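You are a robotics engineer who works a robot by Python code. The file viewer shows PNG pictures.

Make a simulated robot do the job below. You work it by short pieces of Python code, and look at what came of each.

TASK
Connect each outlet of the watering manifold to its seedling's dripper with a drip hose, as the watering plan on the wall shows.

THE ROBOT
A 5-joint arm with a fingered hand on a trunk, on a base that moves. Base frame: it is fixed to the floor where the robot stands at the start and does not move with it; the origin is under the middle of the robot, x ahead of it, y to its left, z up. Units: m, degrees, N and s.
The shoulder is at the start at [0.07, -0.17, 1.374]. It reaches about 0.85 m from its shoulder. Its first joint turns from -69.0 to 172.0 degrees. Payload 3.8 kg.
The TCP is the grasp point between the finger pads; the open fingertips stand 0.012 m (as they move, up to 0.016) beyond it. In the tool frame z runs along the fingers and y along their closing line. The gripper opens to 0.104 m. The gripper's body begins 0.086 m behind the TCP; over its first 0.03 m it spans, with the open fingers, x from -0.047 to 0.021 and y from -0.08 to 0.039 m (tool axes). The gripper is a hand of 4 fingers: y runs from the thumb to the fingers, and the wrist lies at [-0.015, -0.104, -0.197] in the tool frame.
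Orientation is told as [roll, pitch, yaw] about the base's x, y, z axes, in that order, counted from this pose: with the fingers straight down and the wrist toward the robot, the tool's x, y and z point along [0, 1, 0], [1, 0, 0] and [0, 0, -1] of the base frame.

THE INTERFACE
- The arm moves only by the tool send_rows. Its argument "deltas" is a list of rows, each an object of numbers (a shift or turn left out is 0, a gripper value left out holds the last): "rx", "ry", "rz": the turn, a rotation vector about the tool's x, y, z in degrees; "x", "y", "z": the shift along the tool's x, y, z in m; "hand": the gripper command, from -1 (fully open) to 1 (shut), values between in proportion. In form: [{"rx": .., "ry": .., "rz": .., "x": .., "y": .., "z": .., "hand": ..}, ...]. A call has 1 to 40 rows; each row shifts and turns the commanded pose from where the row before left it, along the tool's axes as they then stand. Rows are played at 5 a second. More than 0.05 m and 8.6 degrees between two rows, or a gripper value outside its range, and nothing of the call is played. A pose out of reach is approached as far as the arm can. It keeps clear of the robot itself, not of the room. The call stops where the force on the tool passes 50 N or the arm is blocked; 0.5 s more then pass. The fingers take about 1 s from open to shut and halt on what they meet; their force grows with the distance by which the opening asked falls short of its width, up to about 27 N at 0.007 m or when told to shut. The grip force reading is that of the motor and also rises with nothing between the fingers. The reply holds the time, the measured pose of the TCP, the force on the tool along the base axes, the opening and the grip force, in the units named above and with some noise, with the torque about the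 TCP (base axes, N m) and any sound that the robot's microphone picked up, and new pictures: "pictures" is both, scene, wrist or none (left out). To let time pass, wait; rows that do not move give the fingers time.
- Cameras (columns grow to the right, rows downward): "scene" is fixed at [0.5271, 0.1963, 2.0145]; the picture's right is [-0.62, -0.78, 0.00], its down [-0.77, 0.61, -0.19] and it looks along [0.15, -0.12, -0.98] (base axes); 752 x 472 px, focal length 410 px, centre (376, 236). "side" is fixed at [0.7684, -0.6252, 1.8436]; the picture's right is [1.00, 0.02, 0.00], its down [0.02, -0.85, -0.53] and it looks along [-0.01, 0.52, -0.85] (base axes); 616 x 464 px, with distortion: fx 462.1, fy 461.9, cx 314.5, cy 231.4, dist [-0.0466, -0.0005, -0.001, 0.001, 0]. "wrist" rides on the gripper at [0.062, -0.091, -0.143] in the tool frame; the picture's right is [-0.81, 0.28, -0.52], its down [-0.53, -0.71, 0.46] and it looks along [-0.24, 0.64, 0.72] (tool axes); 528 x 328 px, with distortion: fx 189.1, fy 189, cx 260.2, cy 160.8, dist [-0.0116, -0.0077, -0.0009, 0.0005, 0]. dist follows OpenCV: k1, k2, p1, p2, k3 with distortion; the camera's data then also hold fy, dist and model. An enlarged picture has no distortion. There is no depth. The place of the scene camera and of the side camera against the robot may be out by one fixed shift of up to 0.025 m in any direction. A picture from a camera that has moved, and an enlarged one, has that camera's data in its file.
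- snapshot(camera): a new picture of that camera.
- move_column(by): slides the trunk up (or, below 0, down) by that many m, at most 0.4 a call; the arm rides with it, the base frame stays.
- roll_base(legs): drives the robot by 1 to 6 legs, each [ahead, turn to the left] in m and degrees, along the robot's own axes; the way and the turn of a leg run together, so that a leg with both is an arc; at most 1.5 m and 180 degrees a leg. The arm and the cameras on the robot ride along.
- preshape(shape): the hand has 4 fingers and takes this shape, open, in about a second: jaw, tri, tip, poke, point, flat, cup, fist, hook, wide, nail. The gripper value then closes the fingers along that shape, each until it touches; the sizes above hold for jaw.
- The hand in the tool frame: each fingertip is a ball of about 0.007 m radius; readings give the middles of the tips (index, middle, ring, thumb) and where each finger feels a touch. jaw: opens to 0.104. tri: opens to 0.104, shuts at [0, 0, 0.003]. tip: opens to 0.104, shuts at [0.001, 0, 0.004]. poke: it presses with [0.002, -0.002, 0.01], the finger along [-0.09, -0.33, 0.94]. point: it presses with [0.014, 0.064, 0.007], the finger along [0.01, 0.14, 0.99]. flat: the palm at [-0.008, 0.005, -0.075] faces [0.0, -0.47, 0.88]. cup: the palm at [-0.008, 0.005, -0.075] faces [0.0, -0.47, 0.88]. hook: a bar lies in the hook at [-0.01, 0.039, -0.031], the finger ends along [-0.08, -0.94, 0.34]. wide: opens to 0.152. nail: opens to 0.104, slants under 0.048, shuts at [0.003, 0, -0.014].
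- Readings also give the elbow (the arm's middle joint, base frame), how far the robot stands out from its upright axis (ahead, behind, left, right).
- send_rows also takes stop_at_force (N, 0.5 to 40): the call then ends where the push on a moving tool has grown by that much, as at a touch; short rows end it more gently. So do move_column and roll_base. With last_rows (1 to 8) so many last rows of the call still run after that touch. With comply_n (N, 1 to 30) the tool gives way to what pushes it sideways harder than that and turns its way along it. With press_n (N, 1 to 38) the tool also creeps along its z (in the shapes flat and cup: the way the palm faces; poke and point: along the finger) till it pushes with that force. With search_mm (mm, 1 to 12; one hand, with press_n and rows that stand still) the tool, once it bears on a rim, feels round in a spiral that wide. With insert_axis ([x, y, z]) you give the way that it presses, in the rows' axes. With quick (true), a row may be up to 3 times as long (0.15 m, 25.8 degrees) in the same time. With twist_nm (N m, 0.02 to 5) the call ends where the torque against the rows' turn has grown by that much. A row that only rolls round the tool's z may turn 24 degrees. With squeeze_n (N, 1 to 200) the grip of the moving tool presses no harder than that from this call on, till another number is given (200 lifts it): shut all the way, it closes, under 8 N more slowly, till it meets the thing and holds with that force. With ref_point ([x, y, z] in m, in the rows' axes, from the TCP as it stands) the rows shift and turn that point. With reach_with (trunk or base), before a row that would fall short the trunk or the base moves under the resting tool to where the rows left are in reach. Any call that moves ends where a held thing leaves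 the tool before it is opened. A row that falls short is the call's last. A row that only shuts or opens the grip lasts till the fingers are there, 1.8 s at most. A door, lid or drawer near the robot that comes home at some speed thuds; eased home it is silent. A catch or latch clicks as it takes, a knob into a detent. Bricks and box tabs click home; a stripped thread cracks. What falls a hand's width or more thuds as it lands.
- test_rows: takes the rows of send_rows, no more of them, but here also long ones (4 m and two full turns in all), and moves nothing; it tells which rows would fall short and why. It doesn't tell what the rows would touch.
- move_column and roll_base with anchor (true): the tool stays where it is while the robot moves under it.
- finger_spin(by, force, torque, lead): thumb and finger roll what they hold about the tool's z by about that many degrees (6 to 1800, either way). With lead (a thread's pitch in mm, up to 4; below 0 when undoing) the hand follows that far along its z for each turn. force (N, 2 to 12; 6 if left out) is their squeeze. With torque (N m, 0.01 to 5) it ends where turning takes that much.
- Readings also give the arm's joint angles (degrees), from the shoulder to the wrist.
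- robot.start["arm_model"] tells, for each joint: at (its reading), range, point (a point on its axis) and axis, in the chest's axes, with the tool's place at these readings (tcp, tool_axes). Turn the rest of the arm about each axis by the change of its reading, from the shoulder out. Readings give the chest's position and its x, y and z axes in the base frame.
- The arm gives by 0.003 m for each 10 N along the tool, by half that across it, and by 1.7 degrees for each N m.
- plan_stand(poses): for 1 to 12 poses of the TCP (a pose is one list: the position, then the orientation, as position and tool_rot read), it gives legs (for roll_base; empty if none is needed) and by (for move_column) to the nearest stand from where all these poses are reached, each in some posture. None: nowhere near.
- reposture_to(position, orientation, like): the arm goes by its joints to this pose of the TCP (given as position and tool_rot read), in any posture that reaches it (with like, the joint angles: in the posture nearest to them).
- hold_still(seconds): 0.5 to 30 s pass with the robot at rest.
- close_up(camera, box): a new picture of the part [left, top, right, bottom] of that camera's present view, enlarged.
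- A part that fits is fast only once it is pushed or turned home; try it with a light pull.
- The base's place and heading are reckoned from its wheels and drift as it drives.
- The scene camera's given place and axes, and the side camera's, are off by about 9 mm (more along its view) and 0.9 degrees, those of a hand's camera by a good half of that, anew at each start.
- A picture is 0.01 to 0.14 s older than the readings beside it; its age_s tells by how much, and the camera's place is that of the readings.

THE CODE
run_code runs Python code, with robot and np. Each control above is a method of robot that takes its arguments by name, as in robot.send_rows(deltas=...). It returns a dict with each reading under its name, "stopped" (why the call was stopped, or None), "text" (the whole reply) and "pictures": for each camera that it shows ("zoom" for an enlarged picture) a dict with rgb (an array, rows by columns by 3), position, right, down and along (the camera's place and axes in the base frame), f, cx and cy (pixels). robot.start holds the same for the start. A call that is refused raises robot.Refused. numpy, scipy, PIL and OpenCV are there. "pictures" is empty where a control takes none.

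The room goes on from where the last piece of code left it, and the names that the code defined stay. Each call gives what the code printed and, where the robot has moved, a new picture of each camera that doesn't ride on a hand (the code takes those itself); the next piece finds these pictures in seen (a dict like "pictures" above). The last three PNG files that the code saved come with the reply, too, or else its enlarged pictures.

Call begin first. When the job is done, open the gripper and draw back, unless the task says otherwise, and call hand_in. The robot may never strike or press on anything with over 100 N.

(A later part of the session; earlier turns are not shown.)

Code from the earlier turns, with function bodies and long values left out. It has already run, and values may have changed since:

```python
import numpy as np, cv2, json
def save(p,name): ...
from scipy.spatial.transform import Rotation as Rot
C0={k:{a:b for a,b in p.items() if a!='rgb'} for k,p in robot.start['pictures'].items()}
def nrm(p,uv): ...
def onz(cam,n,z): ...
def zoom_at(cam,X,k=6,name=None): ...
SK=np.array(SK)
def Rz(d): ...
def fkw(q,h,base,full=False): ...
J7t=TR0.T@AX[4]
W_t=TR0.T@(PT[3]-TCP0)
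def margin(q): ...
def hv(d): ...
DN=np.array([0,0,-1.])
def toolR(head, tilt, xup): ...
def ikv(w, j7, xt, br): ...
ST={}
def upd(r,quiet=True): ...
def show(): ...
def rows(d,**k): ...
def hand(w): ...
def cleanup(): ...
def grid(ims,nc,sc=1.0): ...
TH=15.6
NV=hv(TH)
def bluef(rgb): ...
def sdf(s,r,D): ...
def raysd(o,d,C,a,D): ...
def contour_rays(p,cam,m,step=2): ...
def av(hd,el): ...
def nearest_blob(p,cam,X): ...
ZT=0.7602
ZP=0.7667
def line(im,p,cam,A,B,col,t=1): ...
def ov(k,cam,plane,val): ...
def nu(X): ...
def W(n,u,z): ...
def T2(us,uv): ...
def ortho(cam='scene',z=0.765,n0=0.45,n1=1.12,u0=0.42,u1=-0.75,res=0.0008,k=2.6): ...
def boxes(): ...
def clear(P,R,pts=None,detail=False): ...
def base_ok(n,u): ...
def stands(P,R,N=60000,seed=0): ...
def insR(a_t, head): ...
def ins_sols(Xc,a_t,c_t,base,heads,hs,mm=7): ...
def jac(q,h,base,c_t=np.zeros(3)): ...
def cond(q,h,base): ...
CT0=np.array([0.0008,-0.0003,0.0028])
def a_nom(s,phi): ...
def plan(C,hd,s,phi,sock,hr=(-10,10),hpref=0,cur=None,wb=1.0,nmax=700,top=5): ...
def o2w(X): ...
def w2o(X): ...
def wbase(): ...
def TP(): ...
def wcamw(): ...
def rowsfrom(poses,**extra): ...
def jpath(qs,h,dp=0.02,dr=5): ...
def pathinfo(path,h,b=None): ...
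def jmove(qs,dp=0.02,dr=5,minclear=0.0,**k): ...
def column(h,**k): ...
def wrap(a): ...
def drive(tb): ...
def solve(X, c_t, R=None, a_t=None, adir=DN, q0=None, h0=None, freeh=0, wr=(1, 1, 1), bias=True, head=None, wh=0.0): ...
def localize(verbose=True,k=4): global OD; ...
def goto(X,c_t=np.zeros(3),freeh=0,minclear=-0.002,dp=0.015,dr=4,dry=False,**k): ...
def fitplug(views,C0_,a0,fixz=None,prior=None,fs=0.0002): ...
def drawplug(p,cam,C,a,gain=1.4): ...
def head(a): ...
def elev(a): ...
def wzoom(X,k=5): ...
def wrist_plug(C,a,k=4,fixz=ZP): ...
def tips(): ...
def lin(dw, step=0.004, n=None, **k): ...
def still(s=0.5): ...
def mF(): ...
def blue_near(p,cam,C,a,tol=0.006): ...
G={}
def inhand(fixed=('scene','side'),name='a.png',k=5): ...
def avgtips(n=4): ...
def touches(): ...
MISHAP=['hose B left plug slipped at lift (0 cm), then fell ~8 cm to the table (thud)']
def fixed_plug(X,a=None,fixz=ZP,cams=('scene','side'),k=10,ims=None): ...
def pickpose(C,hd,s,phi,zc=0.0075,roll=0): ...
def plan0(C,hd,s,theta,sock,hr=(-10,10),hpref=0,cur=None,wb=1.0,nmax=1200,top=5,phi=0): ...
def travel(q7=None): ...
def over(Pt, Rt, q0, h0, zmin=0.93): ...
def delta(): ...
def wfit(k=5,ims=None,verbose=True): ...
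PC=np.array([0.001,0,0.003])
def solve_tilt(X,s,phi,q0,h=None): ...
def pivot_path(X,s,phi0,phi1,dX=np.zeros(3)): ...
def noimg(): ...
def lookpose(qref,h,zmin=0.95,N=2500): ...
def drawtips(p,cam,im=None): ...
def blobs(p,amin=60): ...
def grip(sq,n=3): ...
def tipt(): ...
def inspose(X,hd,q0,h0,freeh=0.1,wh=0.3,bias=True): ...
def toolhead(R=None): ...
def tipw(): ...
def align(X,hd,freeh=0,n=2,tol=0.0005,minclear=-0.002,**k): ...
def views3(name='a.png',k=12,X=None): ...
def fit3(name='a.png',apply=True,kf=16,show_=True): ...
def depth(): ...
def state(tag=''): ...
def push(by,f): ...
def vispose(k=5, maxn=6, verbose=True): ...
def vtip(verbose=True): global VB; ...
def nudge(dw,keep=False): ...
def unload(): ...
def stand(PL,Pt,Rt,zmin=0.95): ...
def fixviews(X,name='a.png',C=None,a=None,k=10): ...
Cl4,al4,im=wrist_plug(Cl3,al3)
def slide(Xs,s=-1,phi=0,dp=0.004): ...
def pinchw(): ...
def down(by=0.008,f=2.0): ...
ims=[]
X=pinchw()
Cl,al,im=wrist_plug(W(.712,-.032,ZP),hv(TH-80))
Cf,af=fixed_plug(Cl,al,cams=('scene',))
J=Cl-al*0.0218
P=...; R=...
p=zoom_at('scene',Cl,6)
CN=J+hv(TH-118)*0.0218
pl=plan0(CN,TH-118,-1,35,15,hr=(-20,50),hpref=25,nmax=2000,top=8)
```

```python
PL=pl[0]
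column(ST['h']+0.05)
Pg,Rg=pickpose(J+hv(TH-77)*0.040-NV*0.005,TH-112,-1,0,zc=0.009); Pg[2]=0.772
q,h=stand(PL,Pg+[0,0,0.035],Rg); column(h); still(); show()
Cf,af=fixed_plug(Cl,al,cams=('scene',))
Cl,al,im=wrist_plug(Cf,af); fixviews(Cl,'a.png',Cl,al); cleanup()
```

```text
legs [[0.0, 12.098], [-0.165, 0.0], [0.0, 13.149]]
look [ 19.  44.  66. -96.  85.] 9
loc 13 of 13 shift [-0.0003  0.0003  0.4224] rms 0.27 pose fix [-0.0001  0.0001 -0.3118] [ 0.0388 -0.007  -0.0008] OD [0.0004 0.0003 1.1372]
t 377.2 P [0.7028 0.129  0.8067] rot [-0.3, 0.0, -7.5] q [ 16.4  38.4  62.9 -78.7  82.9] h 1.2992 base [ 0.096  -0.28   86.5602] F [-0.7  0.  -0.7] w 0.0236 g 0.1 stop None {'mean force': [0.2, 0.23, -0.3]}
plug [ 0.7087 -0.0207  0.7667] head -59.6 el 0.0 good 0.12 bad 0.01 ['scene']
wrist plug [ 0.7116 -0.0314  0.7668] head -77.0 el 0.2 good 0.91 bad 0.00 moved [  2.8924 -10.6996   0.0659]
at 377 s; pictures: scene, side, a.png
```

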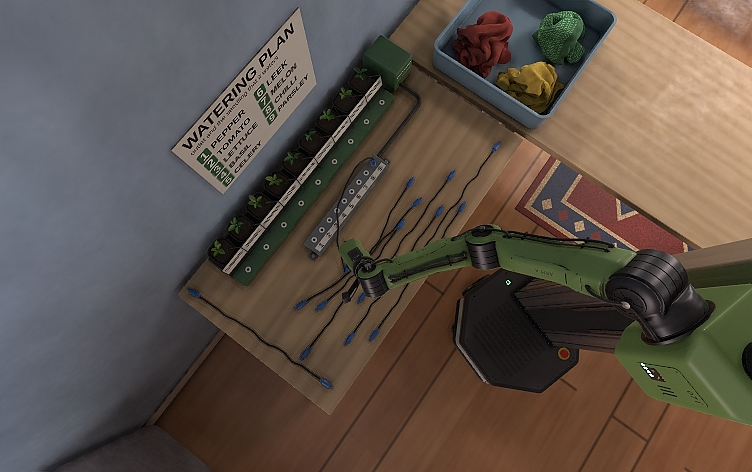

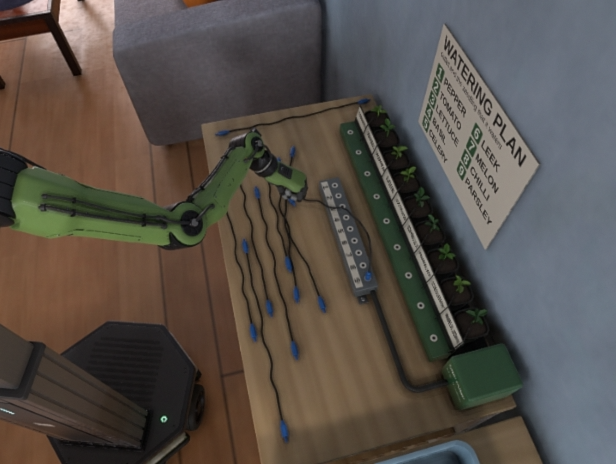

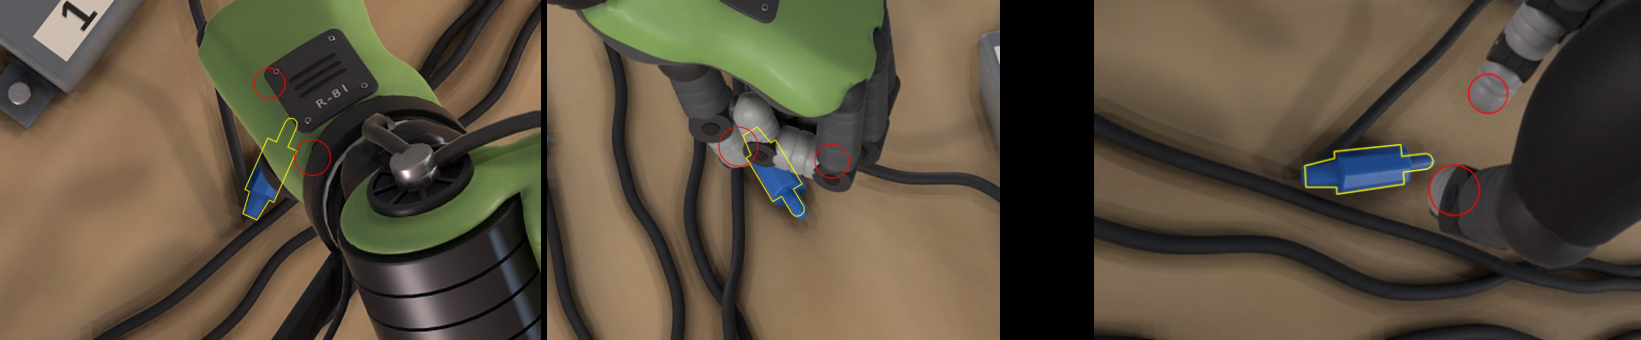

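```python
rows([{'hand':hand(0.014)},{},{}])
J=Cl-al*0.0218; Xb=J+al*0.040+NV*0.002; Xb[2]=ZP
Pg,Rg=pickpose(Xb,TH-113,-1,0,zc=0.009)
goto(Pg+[0,0,0.02],R=Rg,freeh=0.15); still(); print(ST['r']['tool_rot'],ST['h'])
down(0.026,2.5); upd(robot.move_column(by=0.0012)); still(); zf=pinchw()[2]; print(zf-ZT)
Xs=[]
for hd in np.linspace(head(al),-120,6)[1:]:
    X=J+hv(TH+hd)*0.038-TP()[1][:,1]*0.0045; X[2]=zf; Xs.append(X)
slide(Xs,dp=0.003); touches(); print(mF(),head(-TP()[1][:,0]))
Cl3,al3,im=wrist_plug(J+hv(TH-115)*0.0218,hv(TH-115)); fixviews(Cl3,'a.png',Cl3,al3); cleanup()
```

```text
[0.1, 0.0, -8.4] 1.2823
down: pinch h 8.5 F [-0.   0.1  0.7] stop
touch [None, None, None, ([4.0, -18.1, 12.3], 'z -0.8')]
0.009701754464220946
[ 0.5  -0.07 -0.08] -107.96242874809931
wrist plug [ 0.7005 -0.017   0.7668] head -114.0 el 0.1 good 0.90 bad 0.01 moved [ 3.0114 12.8541  0.1058]
at 390 s; pictures: scene, side, a.png
```

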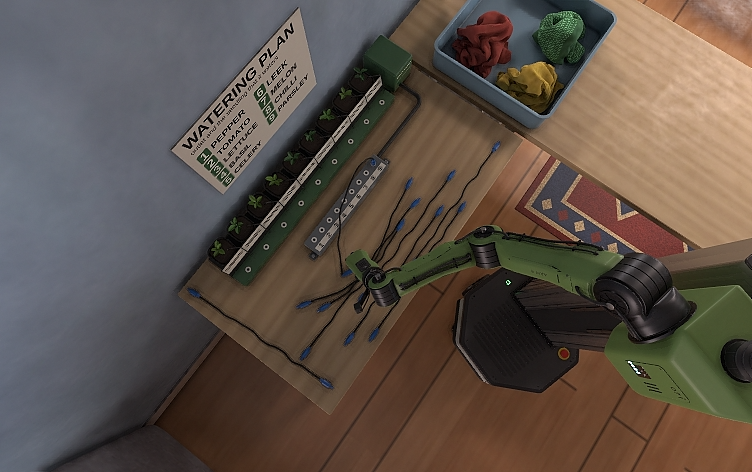

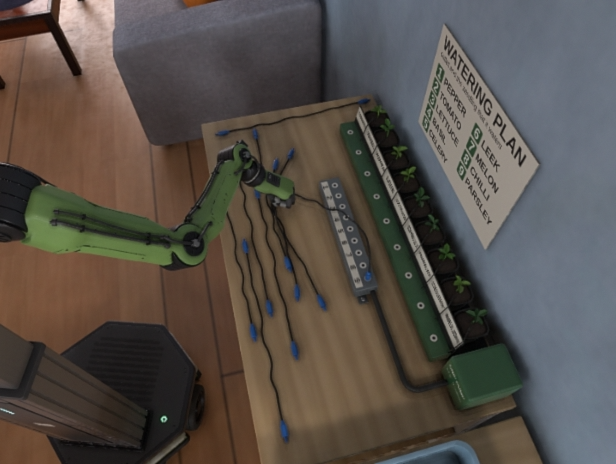

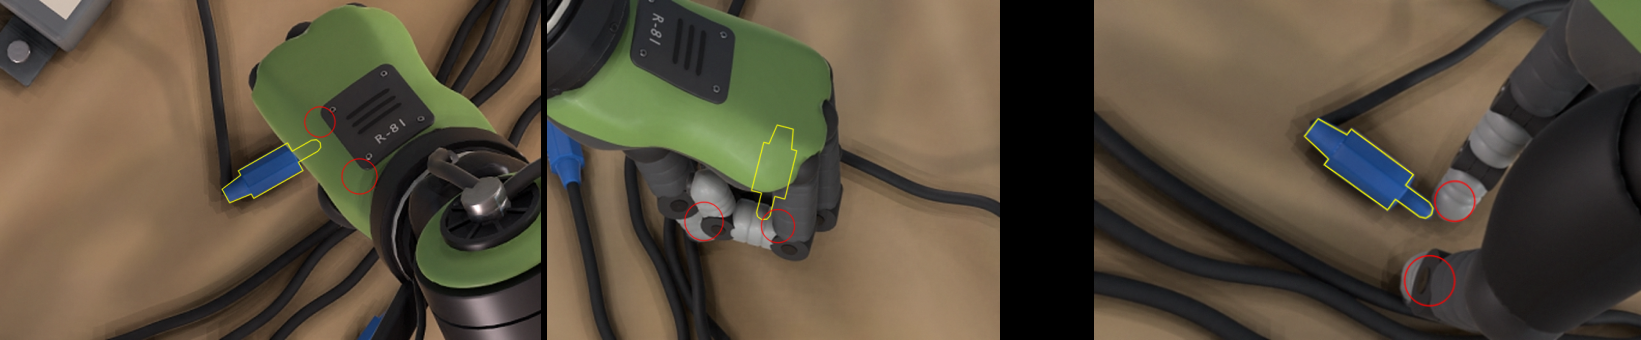

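```python
y=TP()[1][:,1]; X1=Cl3+al3*0.030-y*0.0015; X1[2]=zf; slide([X1],dp=0.003)
rows([{'hand':hand(0.020)},{},{}])
X2=Cl3+al3*0.001-y*0.0015; X2[2]=zf; slide([X2],dp=0.003)
Cl4,al4,im=wrist_plug(Cl3,al3); P,R=TP(); print('plug in tool',R.T@(Cl4-P)*1000,R.T@al4); touches()
fixviews(Cl4,'a.png',Cl4,al4); cleanup()
```

```text
wrist plug [ 0.7013 -0.0185  0.7668] head -114.5 el -0.1 good 0.77 bad 0.00 moved [ 0.8564 -1.504   0.0163]
plug in tool [1.9857 2.3337 6.9086] [-0.9695 -0.2452 -0.0005]
at 395 s; pictures: scene, side, a.png
```

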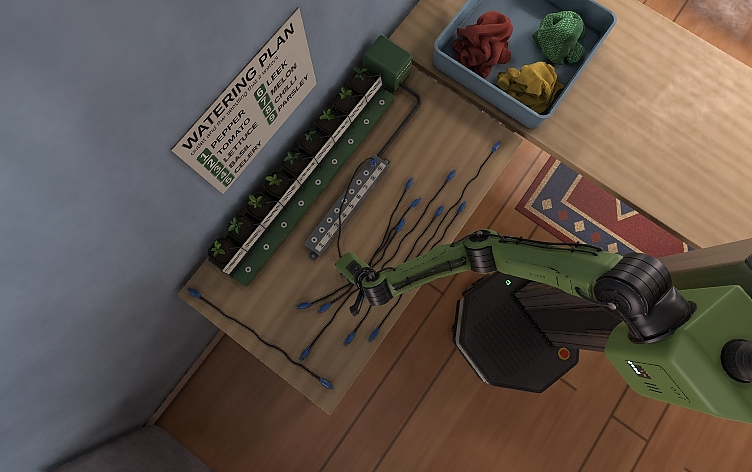

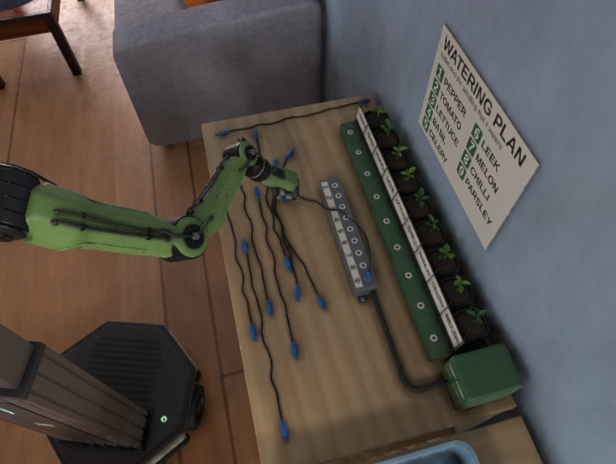

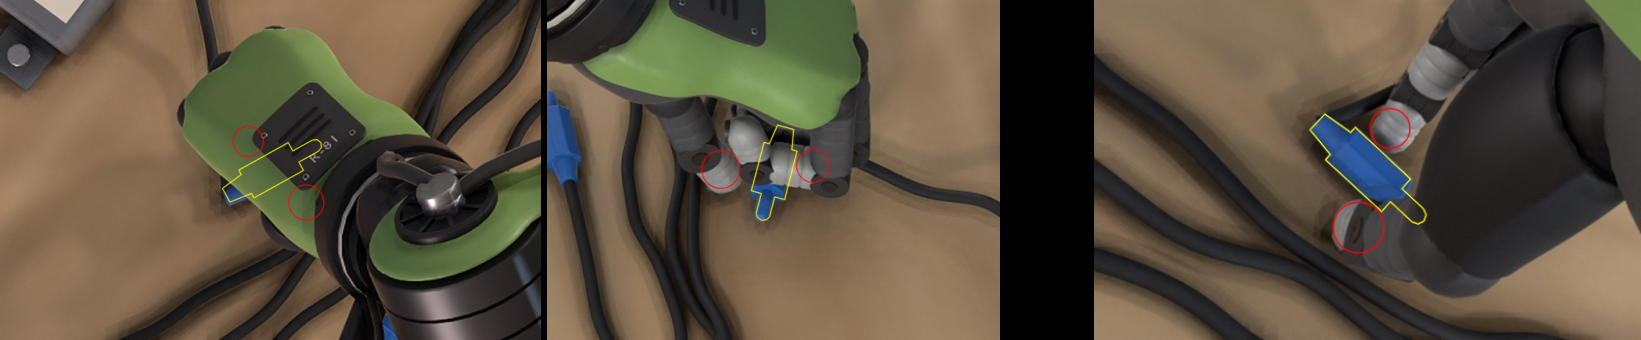

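```python
Pg,Rg=pickpose(Cl4-al4*0.002,TH+head(al4)+4,-1,0,zc=0.009); Pg[2]=TP()[0][2]+0.001
q,h,P,R=goto(Pg,R=Rg,freeh=0.1,dry=True); print(q,h,ST['h'],head(-R[:,0]))
def glide(X,c_t,h,nst=None,**k):
    # change the trunk height in small steps while the arm keeps the tool point near X
    n=nst or max(1,int(np.ceil(abs(h-ST['h'])/0.012))); h0=ST['h']
    for i in range(n):
        hh=h0+(h-h0)*(i+1)/n; q,_,P,R=solve(X,c_t,h0=hh,**k)
        if hh>ST['h']: column(hh); jmove([q],dp=0.006,dr=2.5,minclear=-0.004)
        else: jmove([q],dp=0.006,dr=2.5,minclear=-0.004); column(hh)
    still()
if abs(h-ST['h'])>0.01: glide(Pg+[0,0,0.001],np.zeros(3),h,R=Rg,wr=lambda v:v*[3,3,0.3])
Cl4,al4,im=wrist_plug(Cl4,al4); P,R=TP(); print('plug in tool',R.T@(Cl4-P)*1000,R.T@al4, ST['r']['tool_rot'])
X2=Cl4-al4*0.002; X2[2]=zf; slide([X2],dp=0.003); down(0.005)
Cl4,al4,im=wrist_plug(Cl4,al4); P,R=TP(); print('plug in tool',R.T@(Cl4-P)*1000,R.T@al4)
fixviews(Cl4,'a.png',Cl4,al4); cleanup()
```

```text
[ 19.5731  38.8885  71.8863 -88.8748  79.7806] 1.2074166483767776 1.2609 -110.4245626664918
wrist plug [ 0.7019 -0.0168  0.7668] head -112.4 el 0.0 good 0.67 bad 0.00 moved [ 0.5348  1.6983 -0.0386]
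plug in tool [-0.5081 -0.4995 10.338 ] [-0.9993 -0.0361 -0.0004] [0.0, -0.2, -5.9]
down: pinch h 9.8 F [-0.1 -0.1  0.9] stop
touch [([2.9, 19.3, 12.2], 'z 0.5'), None, None, None]
wrist plug [ 0.7011 -0.0167  0.7667] head -112.9 el -0.0 good 0.74 bad 0.00 moved [-0.7858  0.1322 -0.0311]
plug in tool [-0.7749 -0.3085  6.2705] [-0.999  -0.0438 -0.0009]
at 407 s; pictures: scene, side, a.png
```

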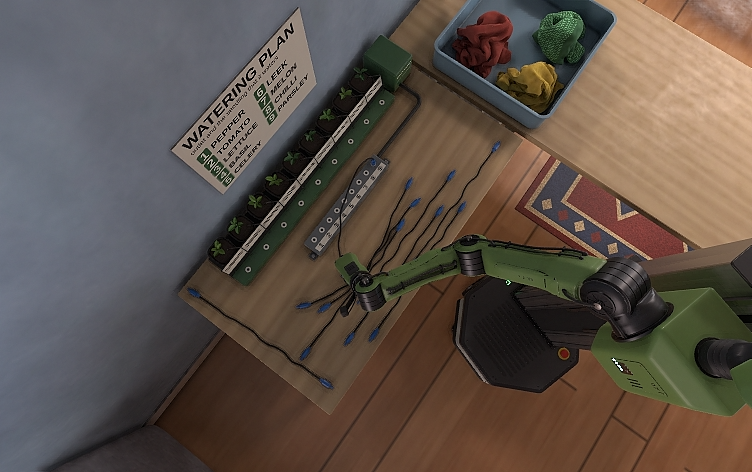

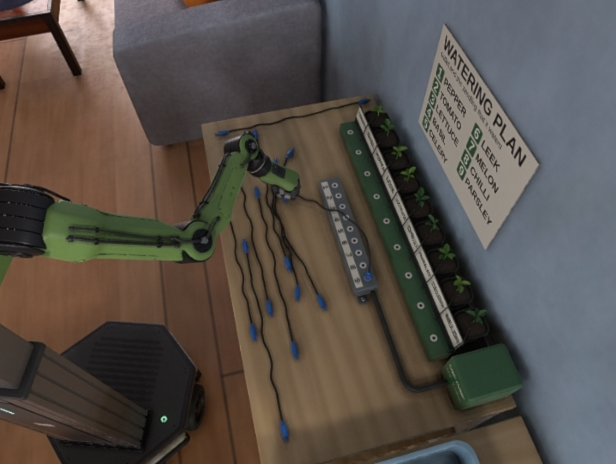

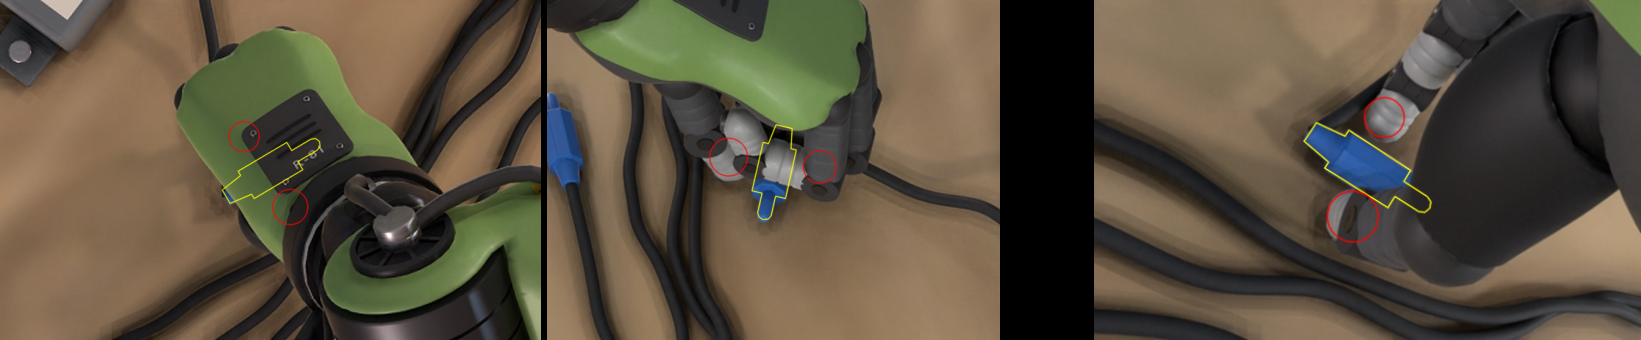

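```python
upd(robot.move_column(by=-0.001)); still(); touches()
rows([{'hand':hand(0.016)},{'hand':1.0},{},{}],squeeze_n=5); touches()
P,R=TP(); G['c']=R.T@(Cl4-P); G['a']=R.T@al4; ims=[]; wfit(ims=ims)
upd(robot.move_column(by=0.004)); still(); wfit(ims=ims)
X=pinchw(); slide([W(.735,-.05,X[2]),W(.745,-.13,X[2])]); wfit(ims=ims); show()
save(grid(ims,3),'a.png'); cleanup()
Xp=W(.745,-.13,ZT+0.0105); qs=pivot_path(Xp,-1,0,58)
```

```text
touch [([3.3, 18.6, 13.7], 'z -0.6'), None, None, None]
touch [([0.5, 8.4, 4.7], 'z 6.4'), None, None, ([-0.1, -7.2, 1.9], 'z 9.2')]
hand c [ 0.1 -0.3  4.6] ay 0.025 theta -91.6 good 0.68 bad 0.00 | el 1.4 head -109 | w 18.4 g 5.6 delta idx 2.0 th 2.7 along -0.3
hand c [-0.  -0.3  4.8] ay 0.030 theta -91.9 good 0.70 bad 0.00 | el 1.7 head -109 | w 18.2 g 5.3 delta idx 2.2 th 2.9 along -0.4
hand c [ 0.3 -0.3  5.1] ay 0.035 theta -91.8 good 0.57 bad 0.00 | el 2.1 head -170 | w 12.0 g 5.4 delta idx 1.2 th 1.8 along -0.3
t 419.5 P [0.7506 0.0594 0.7743] rot [-0.3, -0.2, -67.5] q [  38.9   43.1   33.  -100.5  117.9] h 1.2097 base [ 0.0953 -0.2803 86.5602] F [-0.5 -0.1 -1.3] w 0.012 g 5.4 stop None {'mean force': [0.02, 0.02, -0.56], 'touch': [[0.001, 0.0078, 0.0032], None, None, [0.0011, -0.0073, 0.0035]]}
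0 [  39.   43.   33. -100.  118.] 0.0 plug head -172 clear 0.0199 (np.int64(0), np.int64(0))
12 [ 31.  44.  44. -97.  88.] 0.0 plug head -141 clear 0.0192 (np.int64(0), np.int64(0))
23 [ 18.  46.  62. -90.  58.] 0.0 plug head -103 clear 0.0137 (np.int64(1), np.int64(3))
35 [  3.  49.  78. -77.  36.] 0.0 plug head -67 clear 0.0158 (np.int64(0), np.int64(0))
46 [-21.  61.  89. -47.  27.] 1.53 plug head -25 clear 0.013 (np.int64(0), np.int64(0))
58 [-21.  60.  90. -46.  17.] 8.35 plug head -12 clear 0.0095 (np.int64(0), np.int64(0))
at 420 s; pictures: scene, side, a.png
```

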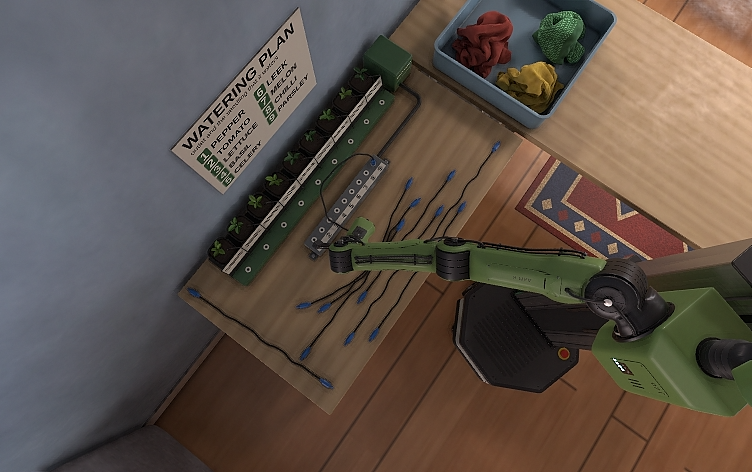

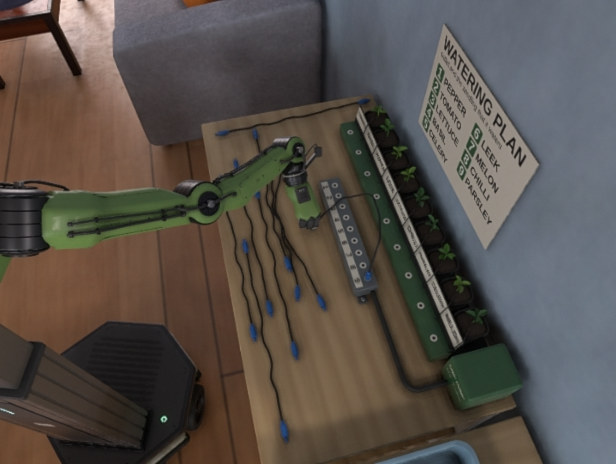

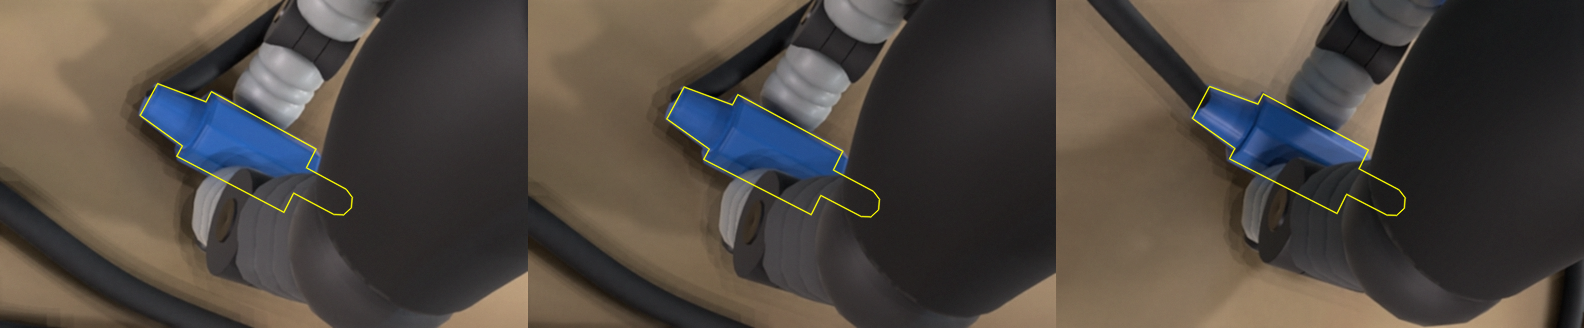

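```python
def tilt_sols(X,s,phi,base,hs,heads=np.arange(-180,181,6)):
    Rb=Rz(base[2]); E=[];Q=[]
    for hd in heads:
        R=toolR(hd+TH,phi,s); P=X-R@PC; Rl=Rb.T@R; w=np.tile(Rb.T@(P-[base[0],base[1],0])+Rl@W_t,(len(hs),1)); w[:,2]-=hs
        r=[ikv(w,Rl@J7t,Rl[:,0],b) for b in (0,1)]; E.append([x[0] for x in r]); Q.append([x[1] for x in r])
    E=np.array(E);Q=np.array(Q); out=[]
    for i,b,k in zip(*np.nonzero(E[:-1]*E[1:]<=0)):
        t=E[i,b,k]/(E[i,b,k]-E[i+1,b,k]+1e-12); q=Q[i,b,k]*(1-t)+Q[i+1,b,k]*t
        if np.abs(Q[i,b,k]-Q[i+1,b,k]).max()<30 and margin(q)>5 and q[2]>20: out.append((heads[i]*(1-t)+heads[i+1]*t,hs[k],q))
    return out
b=wbase(); print(nu([b[0],b[1],0]),b[2]-TH)
for hd in (55,42):
  for X in (W(.76,-.52,.7705),W(.75,-.27,.7705)):
    for h in (1.1,1.17,1.24):
        print(hd,nu(X)[:2],h,[[ (round(x[0]),x[2].round().astype(int).tolist()) for x in tilt_sols(X,-1,phi,(b[0],b[1],TH+hd),np.array([h]))] for phi in (0,30,58)])
  print([(round(x[0]),x[1],x[2].round(),round(cond(x[2],x[1],(b[0],b[1],TH+hd)),2)) for x in ins_sols(SK[15]+[0,0,.012],a_nom(-1,53),CT0,(b[0],b[1],TH+hd),np.arange(-30,60,5),np.arange(1.0,1.3,0.05))])
noimg()
```

```text
[ 0.0228 -0.2951  0.    ] 72.09741499648237
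55 [ 0.76 -0.52] 1.1 [[], [], [(-107, [2, 62, 69, -97, 33])]]
55 [ 0.76 -0.52] 1.17 [[], [(-148, [32, 56, 26, -88, 60]), (6, [-45, 77, 37, 58, 28])], [(-79, [-25, 66, 82, -73, 45]), (-72, [-35, 72, 85, -67, 52])]]
55 [ 0.76 -0.52] 1.24 [[], [(-135, [25, 52, 25, -73, 57]), (-58, [-50, 77, 72, -21, 77]), (-16, [-41, 70, 48, 31, 36])], []]
55 [ 0.75 -0.27] 1.1 [[(-13, [-51, 106, 65, 39, 88])], [(-89, [18, 47, 88, -99, 31]), (31, [-45, 98, 67, 46, 31])], [(44, [-33, 82, 64, 54, -3])]]
55 [ 0.75 -0.27] 1.17 [[(-156, [26, 41, 68, -106, 98]), (-57, [-60, 108, 82, -6, 127])], [(-80, [10, 45, 85, -84, 31])], [(26, [-30, 70, 73, 29, -5])]]
55 [ 0.75 -0.27] 1.24 [[(-140, [18, 39, 65, -89, 90])], [(-66, [4, 43, 80, -64, 25])], [(6, [-21, 54, 74, 8, -13])]]
[(18, np.float64(1.0), array([ 44.,  58.,  52., -77., 104.]), np.float64(0.25)), (18, np.float64(1.05), array([ 39.,  57.,  49., -72., 108.]), np.float64(0.24)), (20, np.float64(1.1), array([ 36.,  55.,  44., -64., 110.]), np.float64(0.22)), (24, np.float64(1.1500000000000001), array([ 35.,  53.,  37., -53., 109.]), np.float64(0.17)), (32, np.float64(1.2000000000000002), array([ 39.,  50.,  20., -35., 102.]), np.float64(0.06))]
42 [ 0.76 -0.52] 1.1 [[(-40, [-52, 101, 53, 41, 94])], [(-120, [24, 52, 69, -97, 38])], [(-55, [-52, 101, 99, -58, 69]), (22, [-31, 79, 49, 61, -1])]]
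42 [ 0.76 -0.52] 1.17 [[(-78, [-61, 103, 70, 2, 128]), (175, [36, 46, 43, -99, 103])], [(-113, [18, 49, 67, -84, 39]), (-56, [-59, 103, 83, -23, 93])], [(7, [-28, 69, 57, 40, -3])]]
42 [ 0.76 -0.52] 1.24 [[(-171, [30, 43, 40, -83, 97])], [(-98, [11, 46, 63, -66, 34])], [(-9, [-20, 57, 58, 21, -9])]]
42 [ 0.75 -0.27] 1.1 [[(-113, [29, 33, 87, -96, 53]), (-58, [-59, 131, 85, -3, 139])], [(-62, [23, 33, 93, -83, 0]), (-33, [-59, 134, 96, -25, 105])], [(-25, [4, 39, 104, -52, -25])]]
42 [ 0.75 -0.27] 1.17 [[(-108, [24, 32, 81, -84, 53])], [(-57, [18, 31, 87, -70, -1])], [(-20, [1, 36, 93, -36, -29])]]
42 [ 0.75 -0.27] 1.24 [[(-102, [21, 29, 71, -69, 49])], [(-52, [15, 28, 77, -55, -4])], [(-17, [2, 31, 80, -21, -35])]]
[(35, np.float64(1.0), array([ 55.,  43.,  50., -67.,  82.]), np.float64(0.23)), (35, np.float64(1.05), array([ 51.,  42.,  47., -61.,  85.]), np.float64(0.22)), (37, np.float64(1.1), array([ 48.,  41.,  41., -52.,  86.]), np.float64(0.19)), (39, np.float64(1.1500000000000001), array([ 50.,  39.,  29., -40.,  84.]), np.float64(0.12))]
at 420 s; pictures: z.png
```

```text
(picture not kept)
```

```python
column(ST['h']+0.05); still(); wfit()
r=upd(robot.roll_base(legs=[[0,-17.0]])); still(); show(); print(nu(TP()[0])); wfit()
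b=wbase()
for h in (1.15,1.18,1.21,1.24,1.26): print(h,[(round(x[0]),x[2].round().astype(int).tolist()) for x in tilt_sols(W(.76,-.52,.80),-1,55,b,np.array([h]))])
noimg()
```

```text
hand c [ 0.2 -0.2  4.9] ay 0.009 theta -98.1 good 0.60 bad 0.00 | el 8.4 head -171 | w 13.0 g 4.9 delta idx 1.9 th 1.7 along -0.6
t 423.4 P [ 0.8213 -0.1473  0.8259] rot [-0.3, 0.0, -84.5] q [  38.9   43.1   33.1 -100.7  117.8] h 1.2578 base [ 0.0967 -0.2805 69.6223] F [-0.6 -0.8  0.3] w 0.013 g 5.2 stop None {'mean force': [-0.29, 0.06, -0.3], 'touch': [[0.0008, 0.0064, 0.0026], None, None, [0.0007, -0.0071, 0.0021]]}
[ 0.759  -0.3476  0.8259]
hand c [ 0.  -0.2  5.1] ay 0.028 theta -108.2 good 0.69 bad 0.00 | el 18.4 head 173 | w 13.0 g 5.2 delta idx 2.2 th 2.2 along 0.1
1.15 [(-110, [4, 60, 65, -95, 36])]
1.18 [(-103, [-2, 60, 68, -89, 37])]
1.21 [(-90, [-13, 60, 74, -79, 41]), (-67, [-44, 76, 86, -61, 61])]
1.24 []
1.26 []
at 423 s; pictures: scene, side, z.png
```

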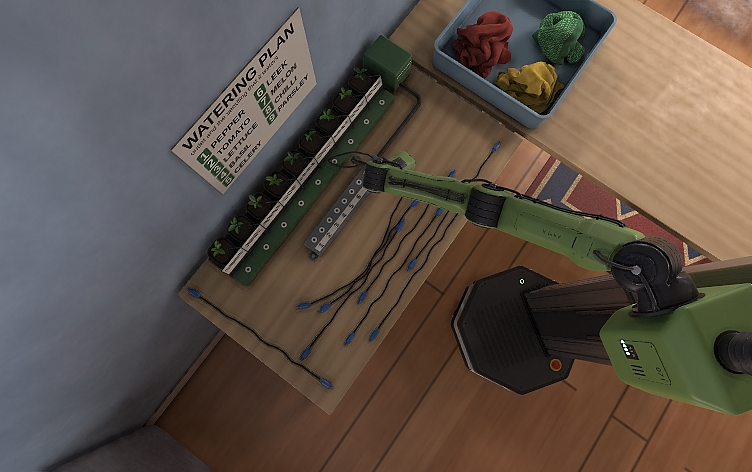

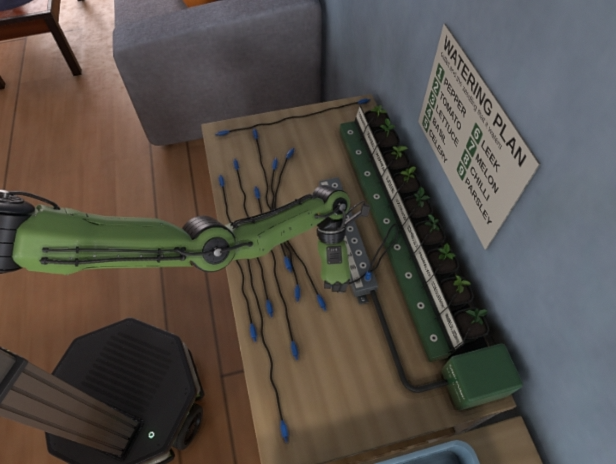

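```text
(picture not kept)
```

```python
Xp=W(.755,-.52,ZT+0.0105)
for phi in (10,20,30,40,50,56): print(phi,[(round(x[0]),x[2].round().astype(int).tolist()) for x in tilt_sols(Xp,-1,phi,b,np.array([1.185]))])
for phi in (10,20,30,40,50,56): print(phi,[(round(x[0]),x[2].round().astype(int).tolist()) for x in tilt_sols(W(.755,-.45,ZT+0.0105),-1,phi,b,np.array([1.185]))])
noimg()
```

```text
10 []
20 [(-7, [-49, 79, 42, 50, 46])]
30 [(-150, [32, 55, 24, -87, 61]), (5, [-45, 76, 39, 56, 27])]
40 [(-131, [19, 55, 40, -89, 49]), (13, [-40, 72, 34, 61, 13])]
50 [(-108, [1, 56, 61, -86, 41]), (17, [-34, 67, 29, 68, 0])]
56 [(-80, [-25, 65, 81, -72, 46]), (-76, [-29, 67, 83, -70, 49])]
10 []
20 [(-167, [38, 52, 25, -95, 81])]
30 [(-142, [27, 51, 41, -96, 62])]
40 [(-115, [11, 52, 62, -92, 46]), (20, [-42, 75, 46, 55, 12])]
50 [(-78, [-16, 60, 85, -75, 40]), (-62, [-34, 71, 91, -62, 51]), (24, [-36, 70, 42, 61, -1])]
56 [(26, [-32, 67, 38, 64, -7])]
at 423 s; pictures: z.png
```

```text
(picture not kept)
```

```python
for phi in (30,35,40,50,58): print(phi,[(round(x[0]),x[2].round().astype(int).tolist()) for x in tilt_sols(Xp,-1,phi,b,np.array([1.15]))])
q32=[x[2] for x in tilt_sols(Xp,-1,32,b,np.array([1.15])) if x[0]<-60][0]
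hh=ST['h']; print(q32,pathinfo(jpath([ST['q'],q32],hh),hh),[nu(fkw(q,hh,b)[0]).round(3).tolist() for q in jpath([ST['q'],q32],hh)[::3]])
rows([{'hand':1.0},{}],squeeze_n=7)
jmove([q32],dp=0.012,dr=3,minclear=0.01); still(); ims=[]; wfit(ims=ims)
column(1.15+0.03); still(); wfit(ims=ims); print(nu(pinchw()))
save(grid(ims,3),'a.png'); save(zoom_at('side',W(.82,-.42,.82),3),'b.png'); cleanup()
```

```text
30 [(-154, [34, 58, 26, -93, 62])]
35 [(-145, [29, 57, 33, -94, 55]), (17, [-44, 77, 32, 69, 18])]
40 [(-136, [23, 57, 40, -95, 49])]
50 [(-117, [8, 58, 58, -94, 40]), (23, [-35, 71, 26, 76, 1])]
58 [(-96, [-10, 61, 74, -88, 38])]
Traceback (most recent call last):
  File "code75", line 3, in <module>
    q32=[x[2] for x in tilt_sols(Xp,-1,32,b,np.array([1.15])) if x[0]<-60][0]
        ~~~~~~~~~~~~~~~~~~~~~~~~~~~~~~~~~~~~~~~~~~~~~~~~~~~~~~~~~~~~~~~~~~^^^
IndexError: list index out of range
at 423 s; pictures: none, as the robot has not moved
```

```python
q32,e=solve_tilt(Xp,-1,33,np.array([31,57,30,-94,58.]),1.15); hh=ST['h']
print(q32,e,pathinfo(jpath([ST['q'],q32],hh),hh),[nu(fkw(q,hh,b)[0]).round(3).tolist() for q in jpath([ST['q'],q32],hh)[::3]])
assert e<1
rows([{'hand':1.0},{}],squeeze_n=7)
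jmove([q32],dp=0.012,dr=3,minclear=0.01); still(); ims=[]; wfit(ims=ims)
column(1.15+0.03); still(); wfit(ims=ims); print(nu(pinchw()))
save(grid(ims,2),'a.png'); save(zoom_at('side',W(.82,-.42,.82),3),'b.png'); cleanup()
```

```text
[ 30.8236  56.9317  30.4273 -93.8207  57.5759] 1.1800433156849977e-05 (np.float64(0.04681118997612202), np.float64(0.8240839127638057)) [[0.76, -0.347, 0.824], [0.761, -0.393, 0.832], [0.76, -0.44, 0.845], [0.758, -0.487, 0.864]]
hand c [-0.5 -0.3  7.9] ay 0.048 theta -111.9 good 0.67 bad 0.00 | el 54.8 head -144 | w 7.8 g 6.5 delta idx 4.4 th 4.8 along 0.8
t 432.5 P [ 0.8599 -0.3139  0.8742] rot [-33.0, -0.2, -44.2] q [ 30.7  56.9  30.5 -93.8  57.7] h 1.2521 base [ 0.0946 -0.2796 69.6096] F [-0.4  0.2 -0.2] w 0.0 g 6.2 stop the held thing left the tool; the commanded pose is now the measured one {}
plug not seen in hand
[ 0.7537 -0.5186  0.8704]
at 433 s; pictures: scene, side, a.png, b.png
```

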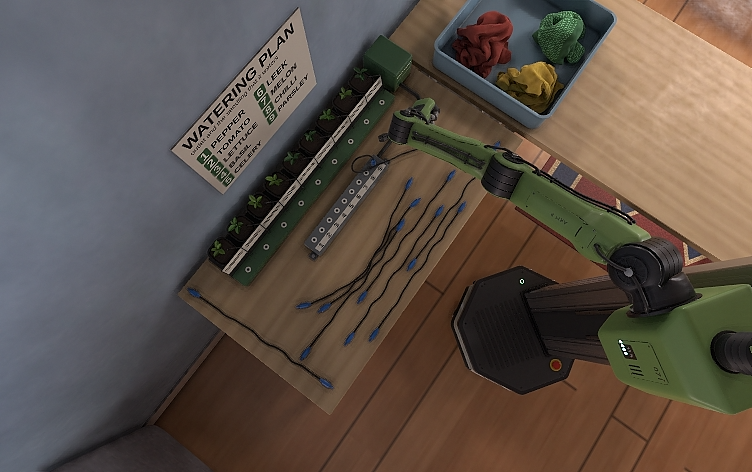

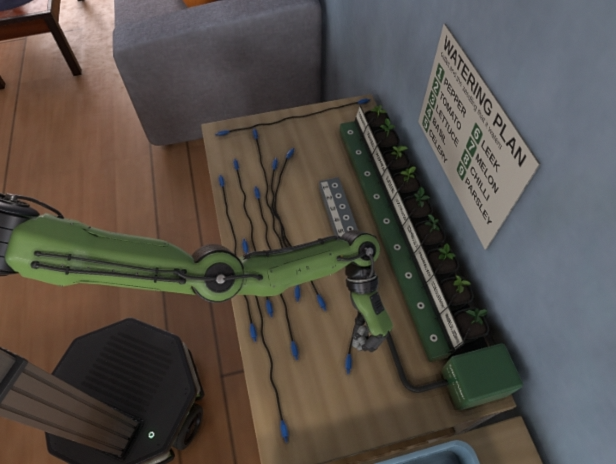

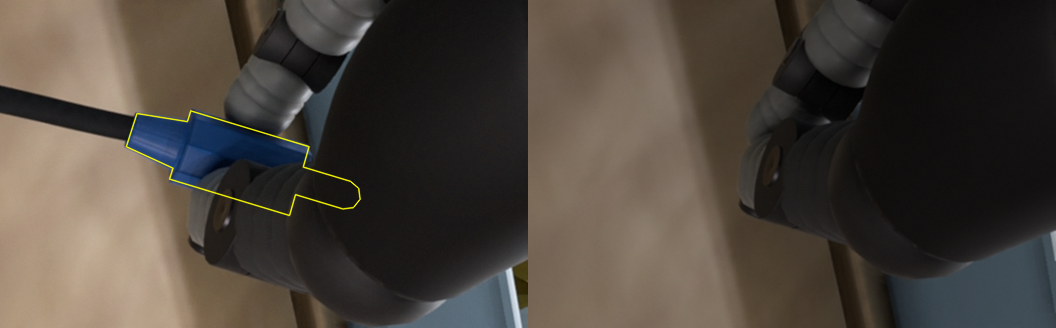

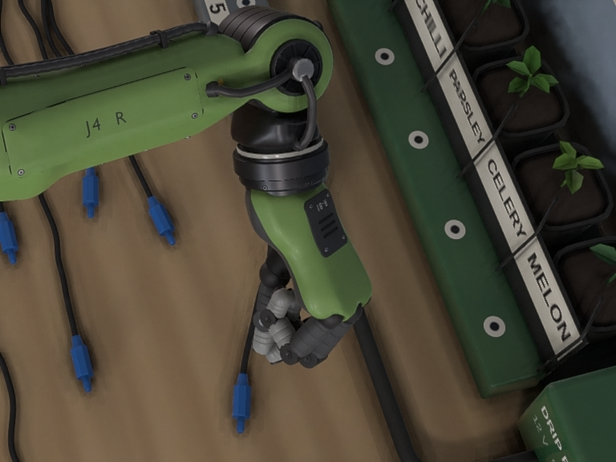

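```python
MISHAP.append('hose B left plug slipped again, fell ~10 cm to the table')
rows([{'hand':hand(0.024)},{},{}],squeeze_n=200); column(ST['h']+0.13); travel()
save(ortho(res=0.0007,n0=0.5,n1=1.02,u0=0.2,u1=-0.72,k=3.5),'a.png')
X=onz('side',nrm(C0['side'],(349,362))[0],ZP); Cl,al=fixed_plug(X,fixz=None)
save(zoom_at('side',W(.82,-.38,.82),3.5),'b.png'); cleanup()
pl=plan(Cl,TH+head(al),-1,56,15,hr=(-20,45),hpref=20,nmax=2000)
```

```text
plug [ 0.7371 -0.527   0.7656] head -109.3 el 0.4 good 0.87 bad 0.02 ['scene', 'side']
cost 2.06 base n,u [ 0.048 -0.257] hd 51 h 1.16 q [ -6.  58.  72. -95.  41.] | H 20 h 1.16 q [ 31.  51.  45. -61. 111.] cond 0.16 0.22 clear 0.005 0.014
cost 2.19 base n,u [ 0.048 -0.257] hd 51 h 1.16 q [ -6.  58.  72. -95.  41.] | H 17 h 1.12 q [ 33.  53.  50. -69. 111.] cond 0.16 0.25 clear 0.005 0.015
cost 2.23 base n,u [ 0.044 -0.165] hd 43 h 1.12 q [ -2.  61.  71. -88.  33.] | H 19 h 1.12 q [ 40.  50.  41. -59. 100.] cond 0.24 0.19 clear 0.005 0.014
cost 2.24 base n,u [ 0.061 -0.252] hd 52 h 1.18 q [ -9.  57.  72. -93.  44.] | H 18 h 1.18 q [ 27.  51.  46. -61. 116.] cond 0.11 0.23 clear 0.005 0.014
cost 2.24 base n,u [ 0.043 -0.162] hd 43 h 1.12 q [ -2.  62.  71. -88.  33.] | H 19 h 1.12 q [ 41.  50.  41. -58.  99.] cond 0.24 0.19 clear 0.005 0.014
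at 443 s; pictures: scene, side, a.png, b.png
```

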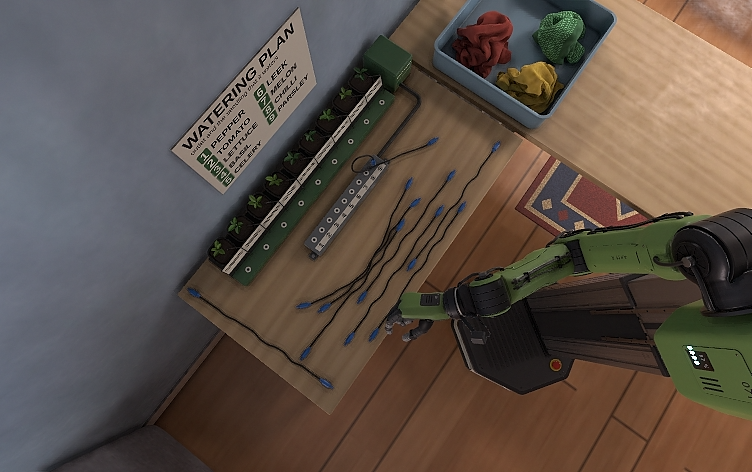

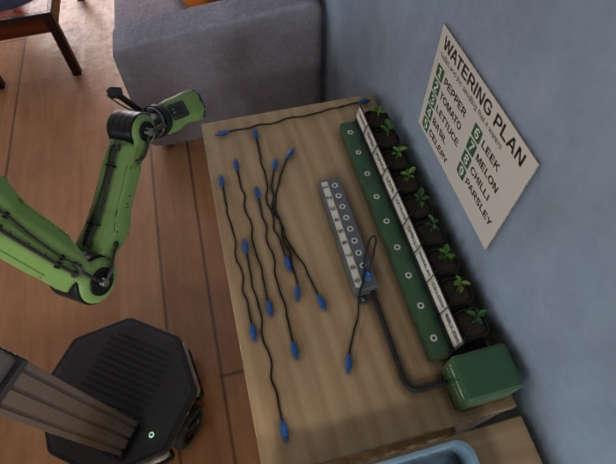

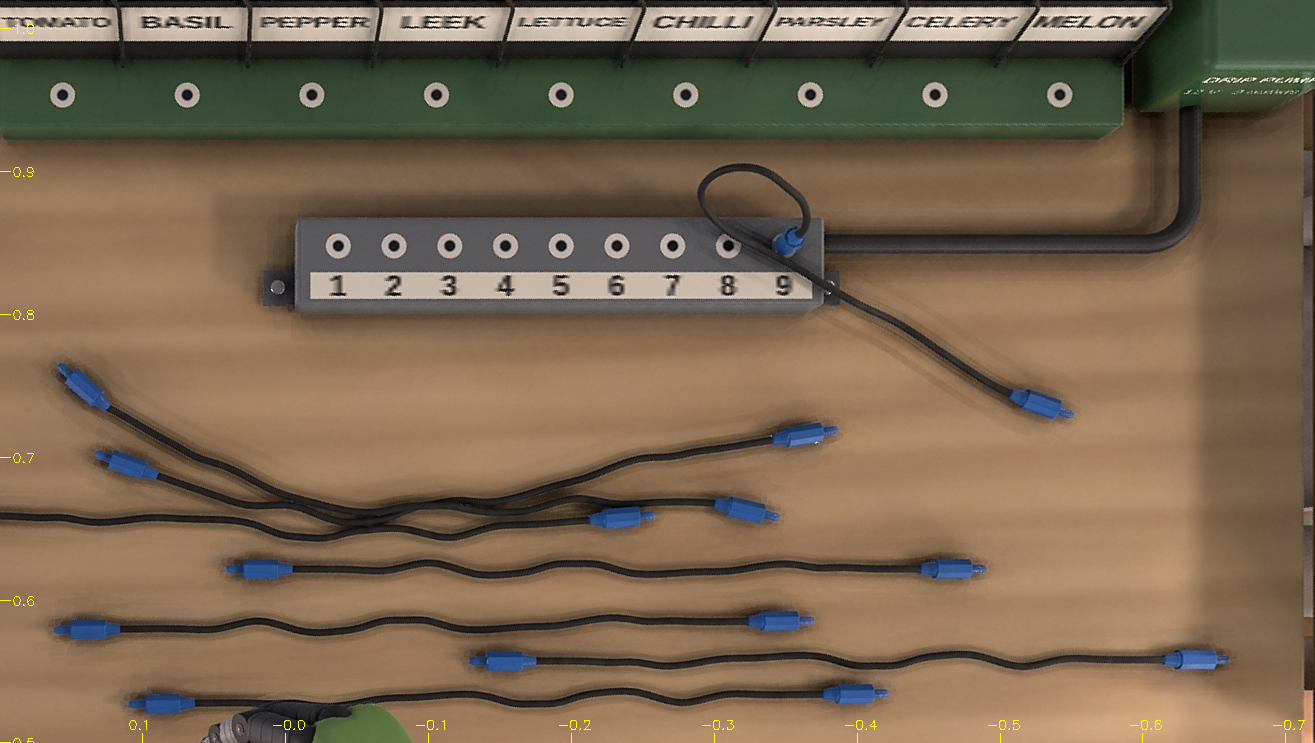

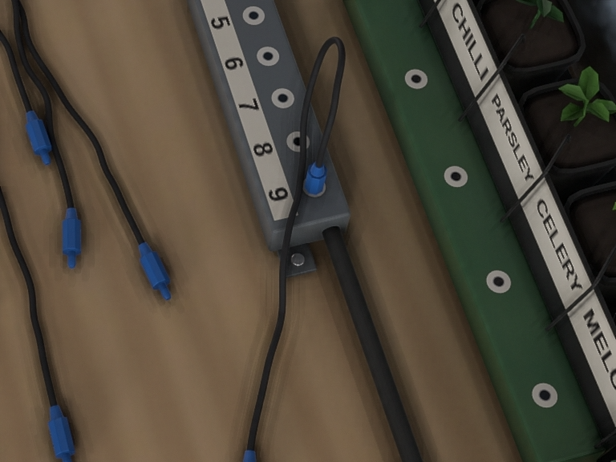

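```python
def relocate(qref,href,zmin=0.96):
    hh=min(1.48,href+0.22); lp=lookpose(qref,hh,zmin=0.97); print('look',lp[1].round(),lp[2])
    if hh>ST['h']: column(hh)
    for via in ([lp[1]],[np.r_[ST['q'][:3],lp[1][3:]],lp[1]],[np.r_[lp[1][:3],ST['q'][3:]],lp[1]]):
        c,zm=pathinfo(jpath([ST['q']]+via,ST['h']),ST['h'])
        if zm>zmin and c>0.04: break
    else:
        print('low path',c,zm); column(min(1.48,ST['h']+0.1))
    jmove(via,dp=0.03,dr=7,minclear=0.03); column(hh); still(); return localize()
def approachP(C,a,phi,q0,h0,back=0.003,loc=True,op=0.023,side=0.0):
    global Pg,Rg
    Pg,Rg=pickpose(C-a*back+np.cross(DN,a)*-side,TH+head(a),-1,phi,zc=0.0075); Pg[2]+=ZP-C[2]
    q,h,P,R=solve(Pg,np.zeros(3),R=Rg,q0=q0,h0=h0,freeh=0.05,bias=False)
    err=np.degrees(Rot.from_matrix(Rg.T@R).as_rotvec()); print('pick q',q.round(),'h %.3f'%h,'rot err (tool)',err.round(1),'clear',clear(*fkw(q,h,wbase(),True)[:3],True))
    assert np.abs(err).max()<6
    rows([{'hand':hand(op)},{}],squeeze_n=200)
    if loc: relocate(q,h)
    elif ST['h']<h+0.15: column(min(1.48,h+0.2))
    q,h,P,R=solve(Pg,np.zeros(3),R=Rg,q0=q,h0=h,freeh=0.05); jmove([q],dp=0.03,dr=7,minclear=0.03)
    column(h+0.05); r=upd(robot.move_column(by=float(h+0.015-ST['h']),stop_at_force=4)); still()
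    d=TP()[0]-Pg; q,_,P,R=solve(Pg,np.zeros(3),R=Rg,h0=ST['h']-d[2],q0=ST['q']); jmove([q],dp=0.004,dr=2); still()
    print('over: err',(nu(TP()[0]-Pg)*1000).round(1),'rot',np.degrees(Rot.from_matrix(Rg.T@TP()[1]).as_rotvec()).round(1),'F',nu(mF()).round(1)); touches()
approachP(Cl,al,56,np.array([0,62,70,-97,35.]),1.11)
fixviews(Cl,'a.png',Cl,al,k=12); cleanup()
```

```text
pick q [ -2.  59.  67. -95.  39.] h 1.147 rot err (tool) [ 0. -0.  0.] clear (np.float64(0.006249441625756811), (np.int64(0), np.int64(0)))
look [  3.  53.  88. -89.  33.] 8
loc 8 of 8 shift [-0.0001  0.0015 -0.3077] rms 1.05 pose fix [-0.      0.0006 -0.2784] [ 0.0296 -0.1608  0.0008] OD [0.0018 0.0023 0.8296]
over: err [-0.2 -0.2  8.4] rot [0.2 0.2 0. ] F [-0.1 -0.6 -0.6]
at 459 s; pictures: scene, side, a.png
```

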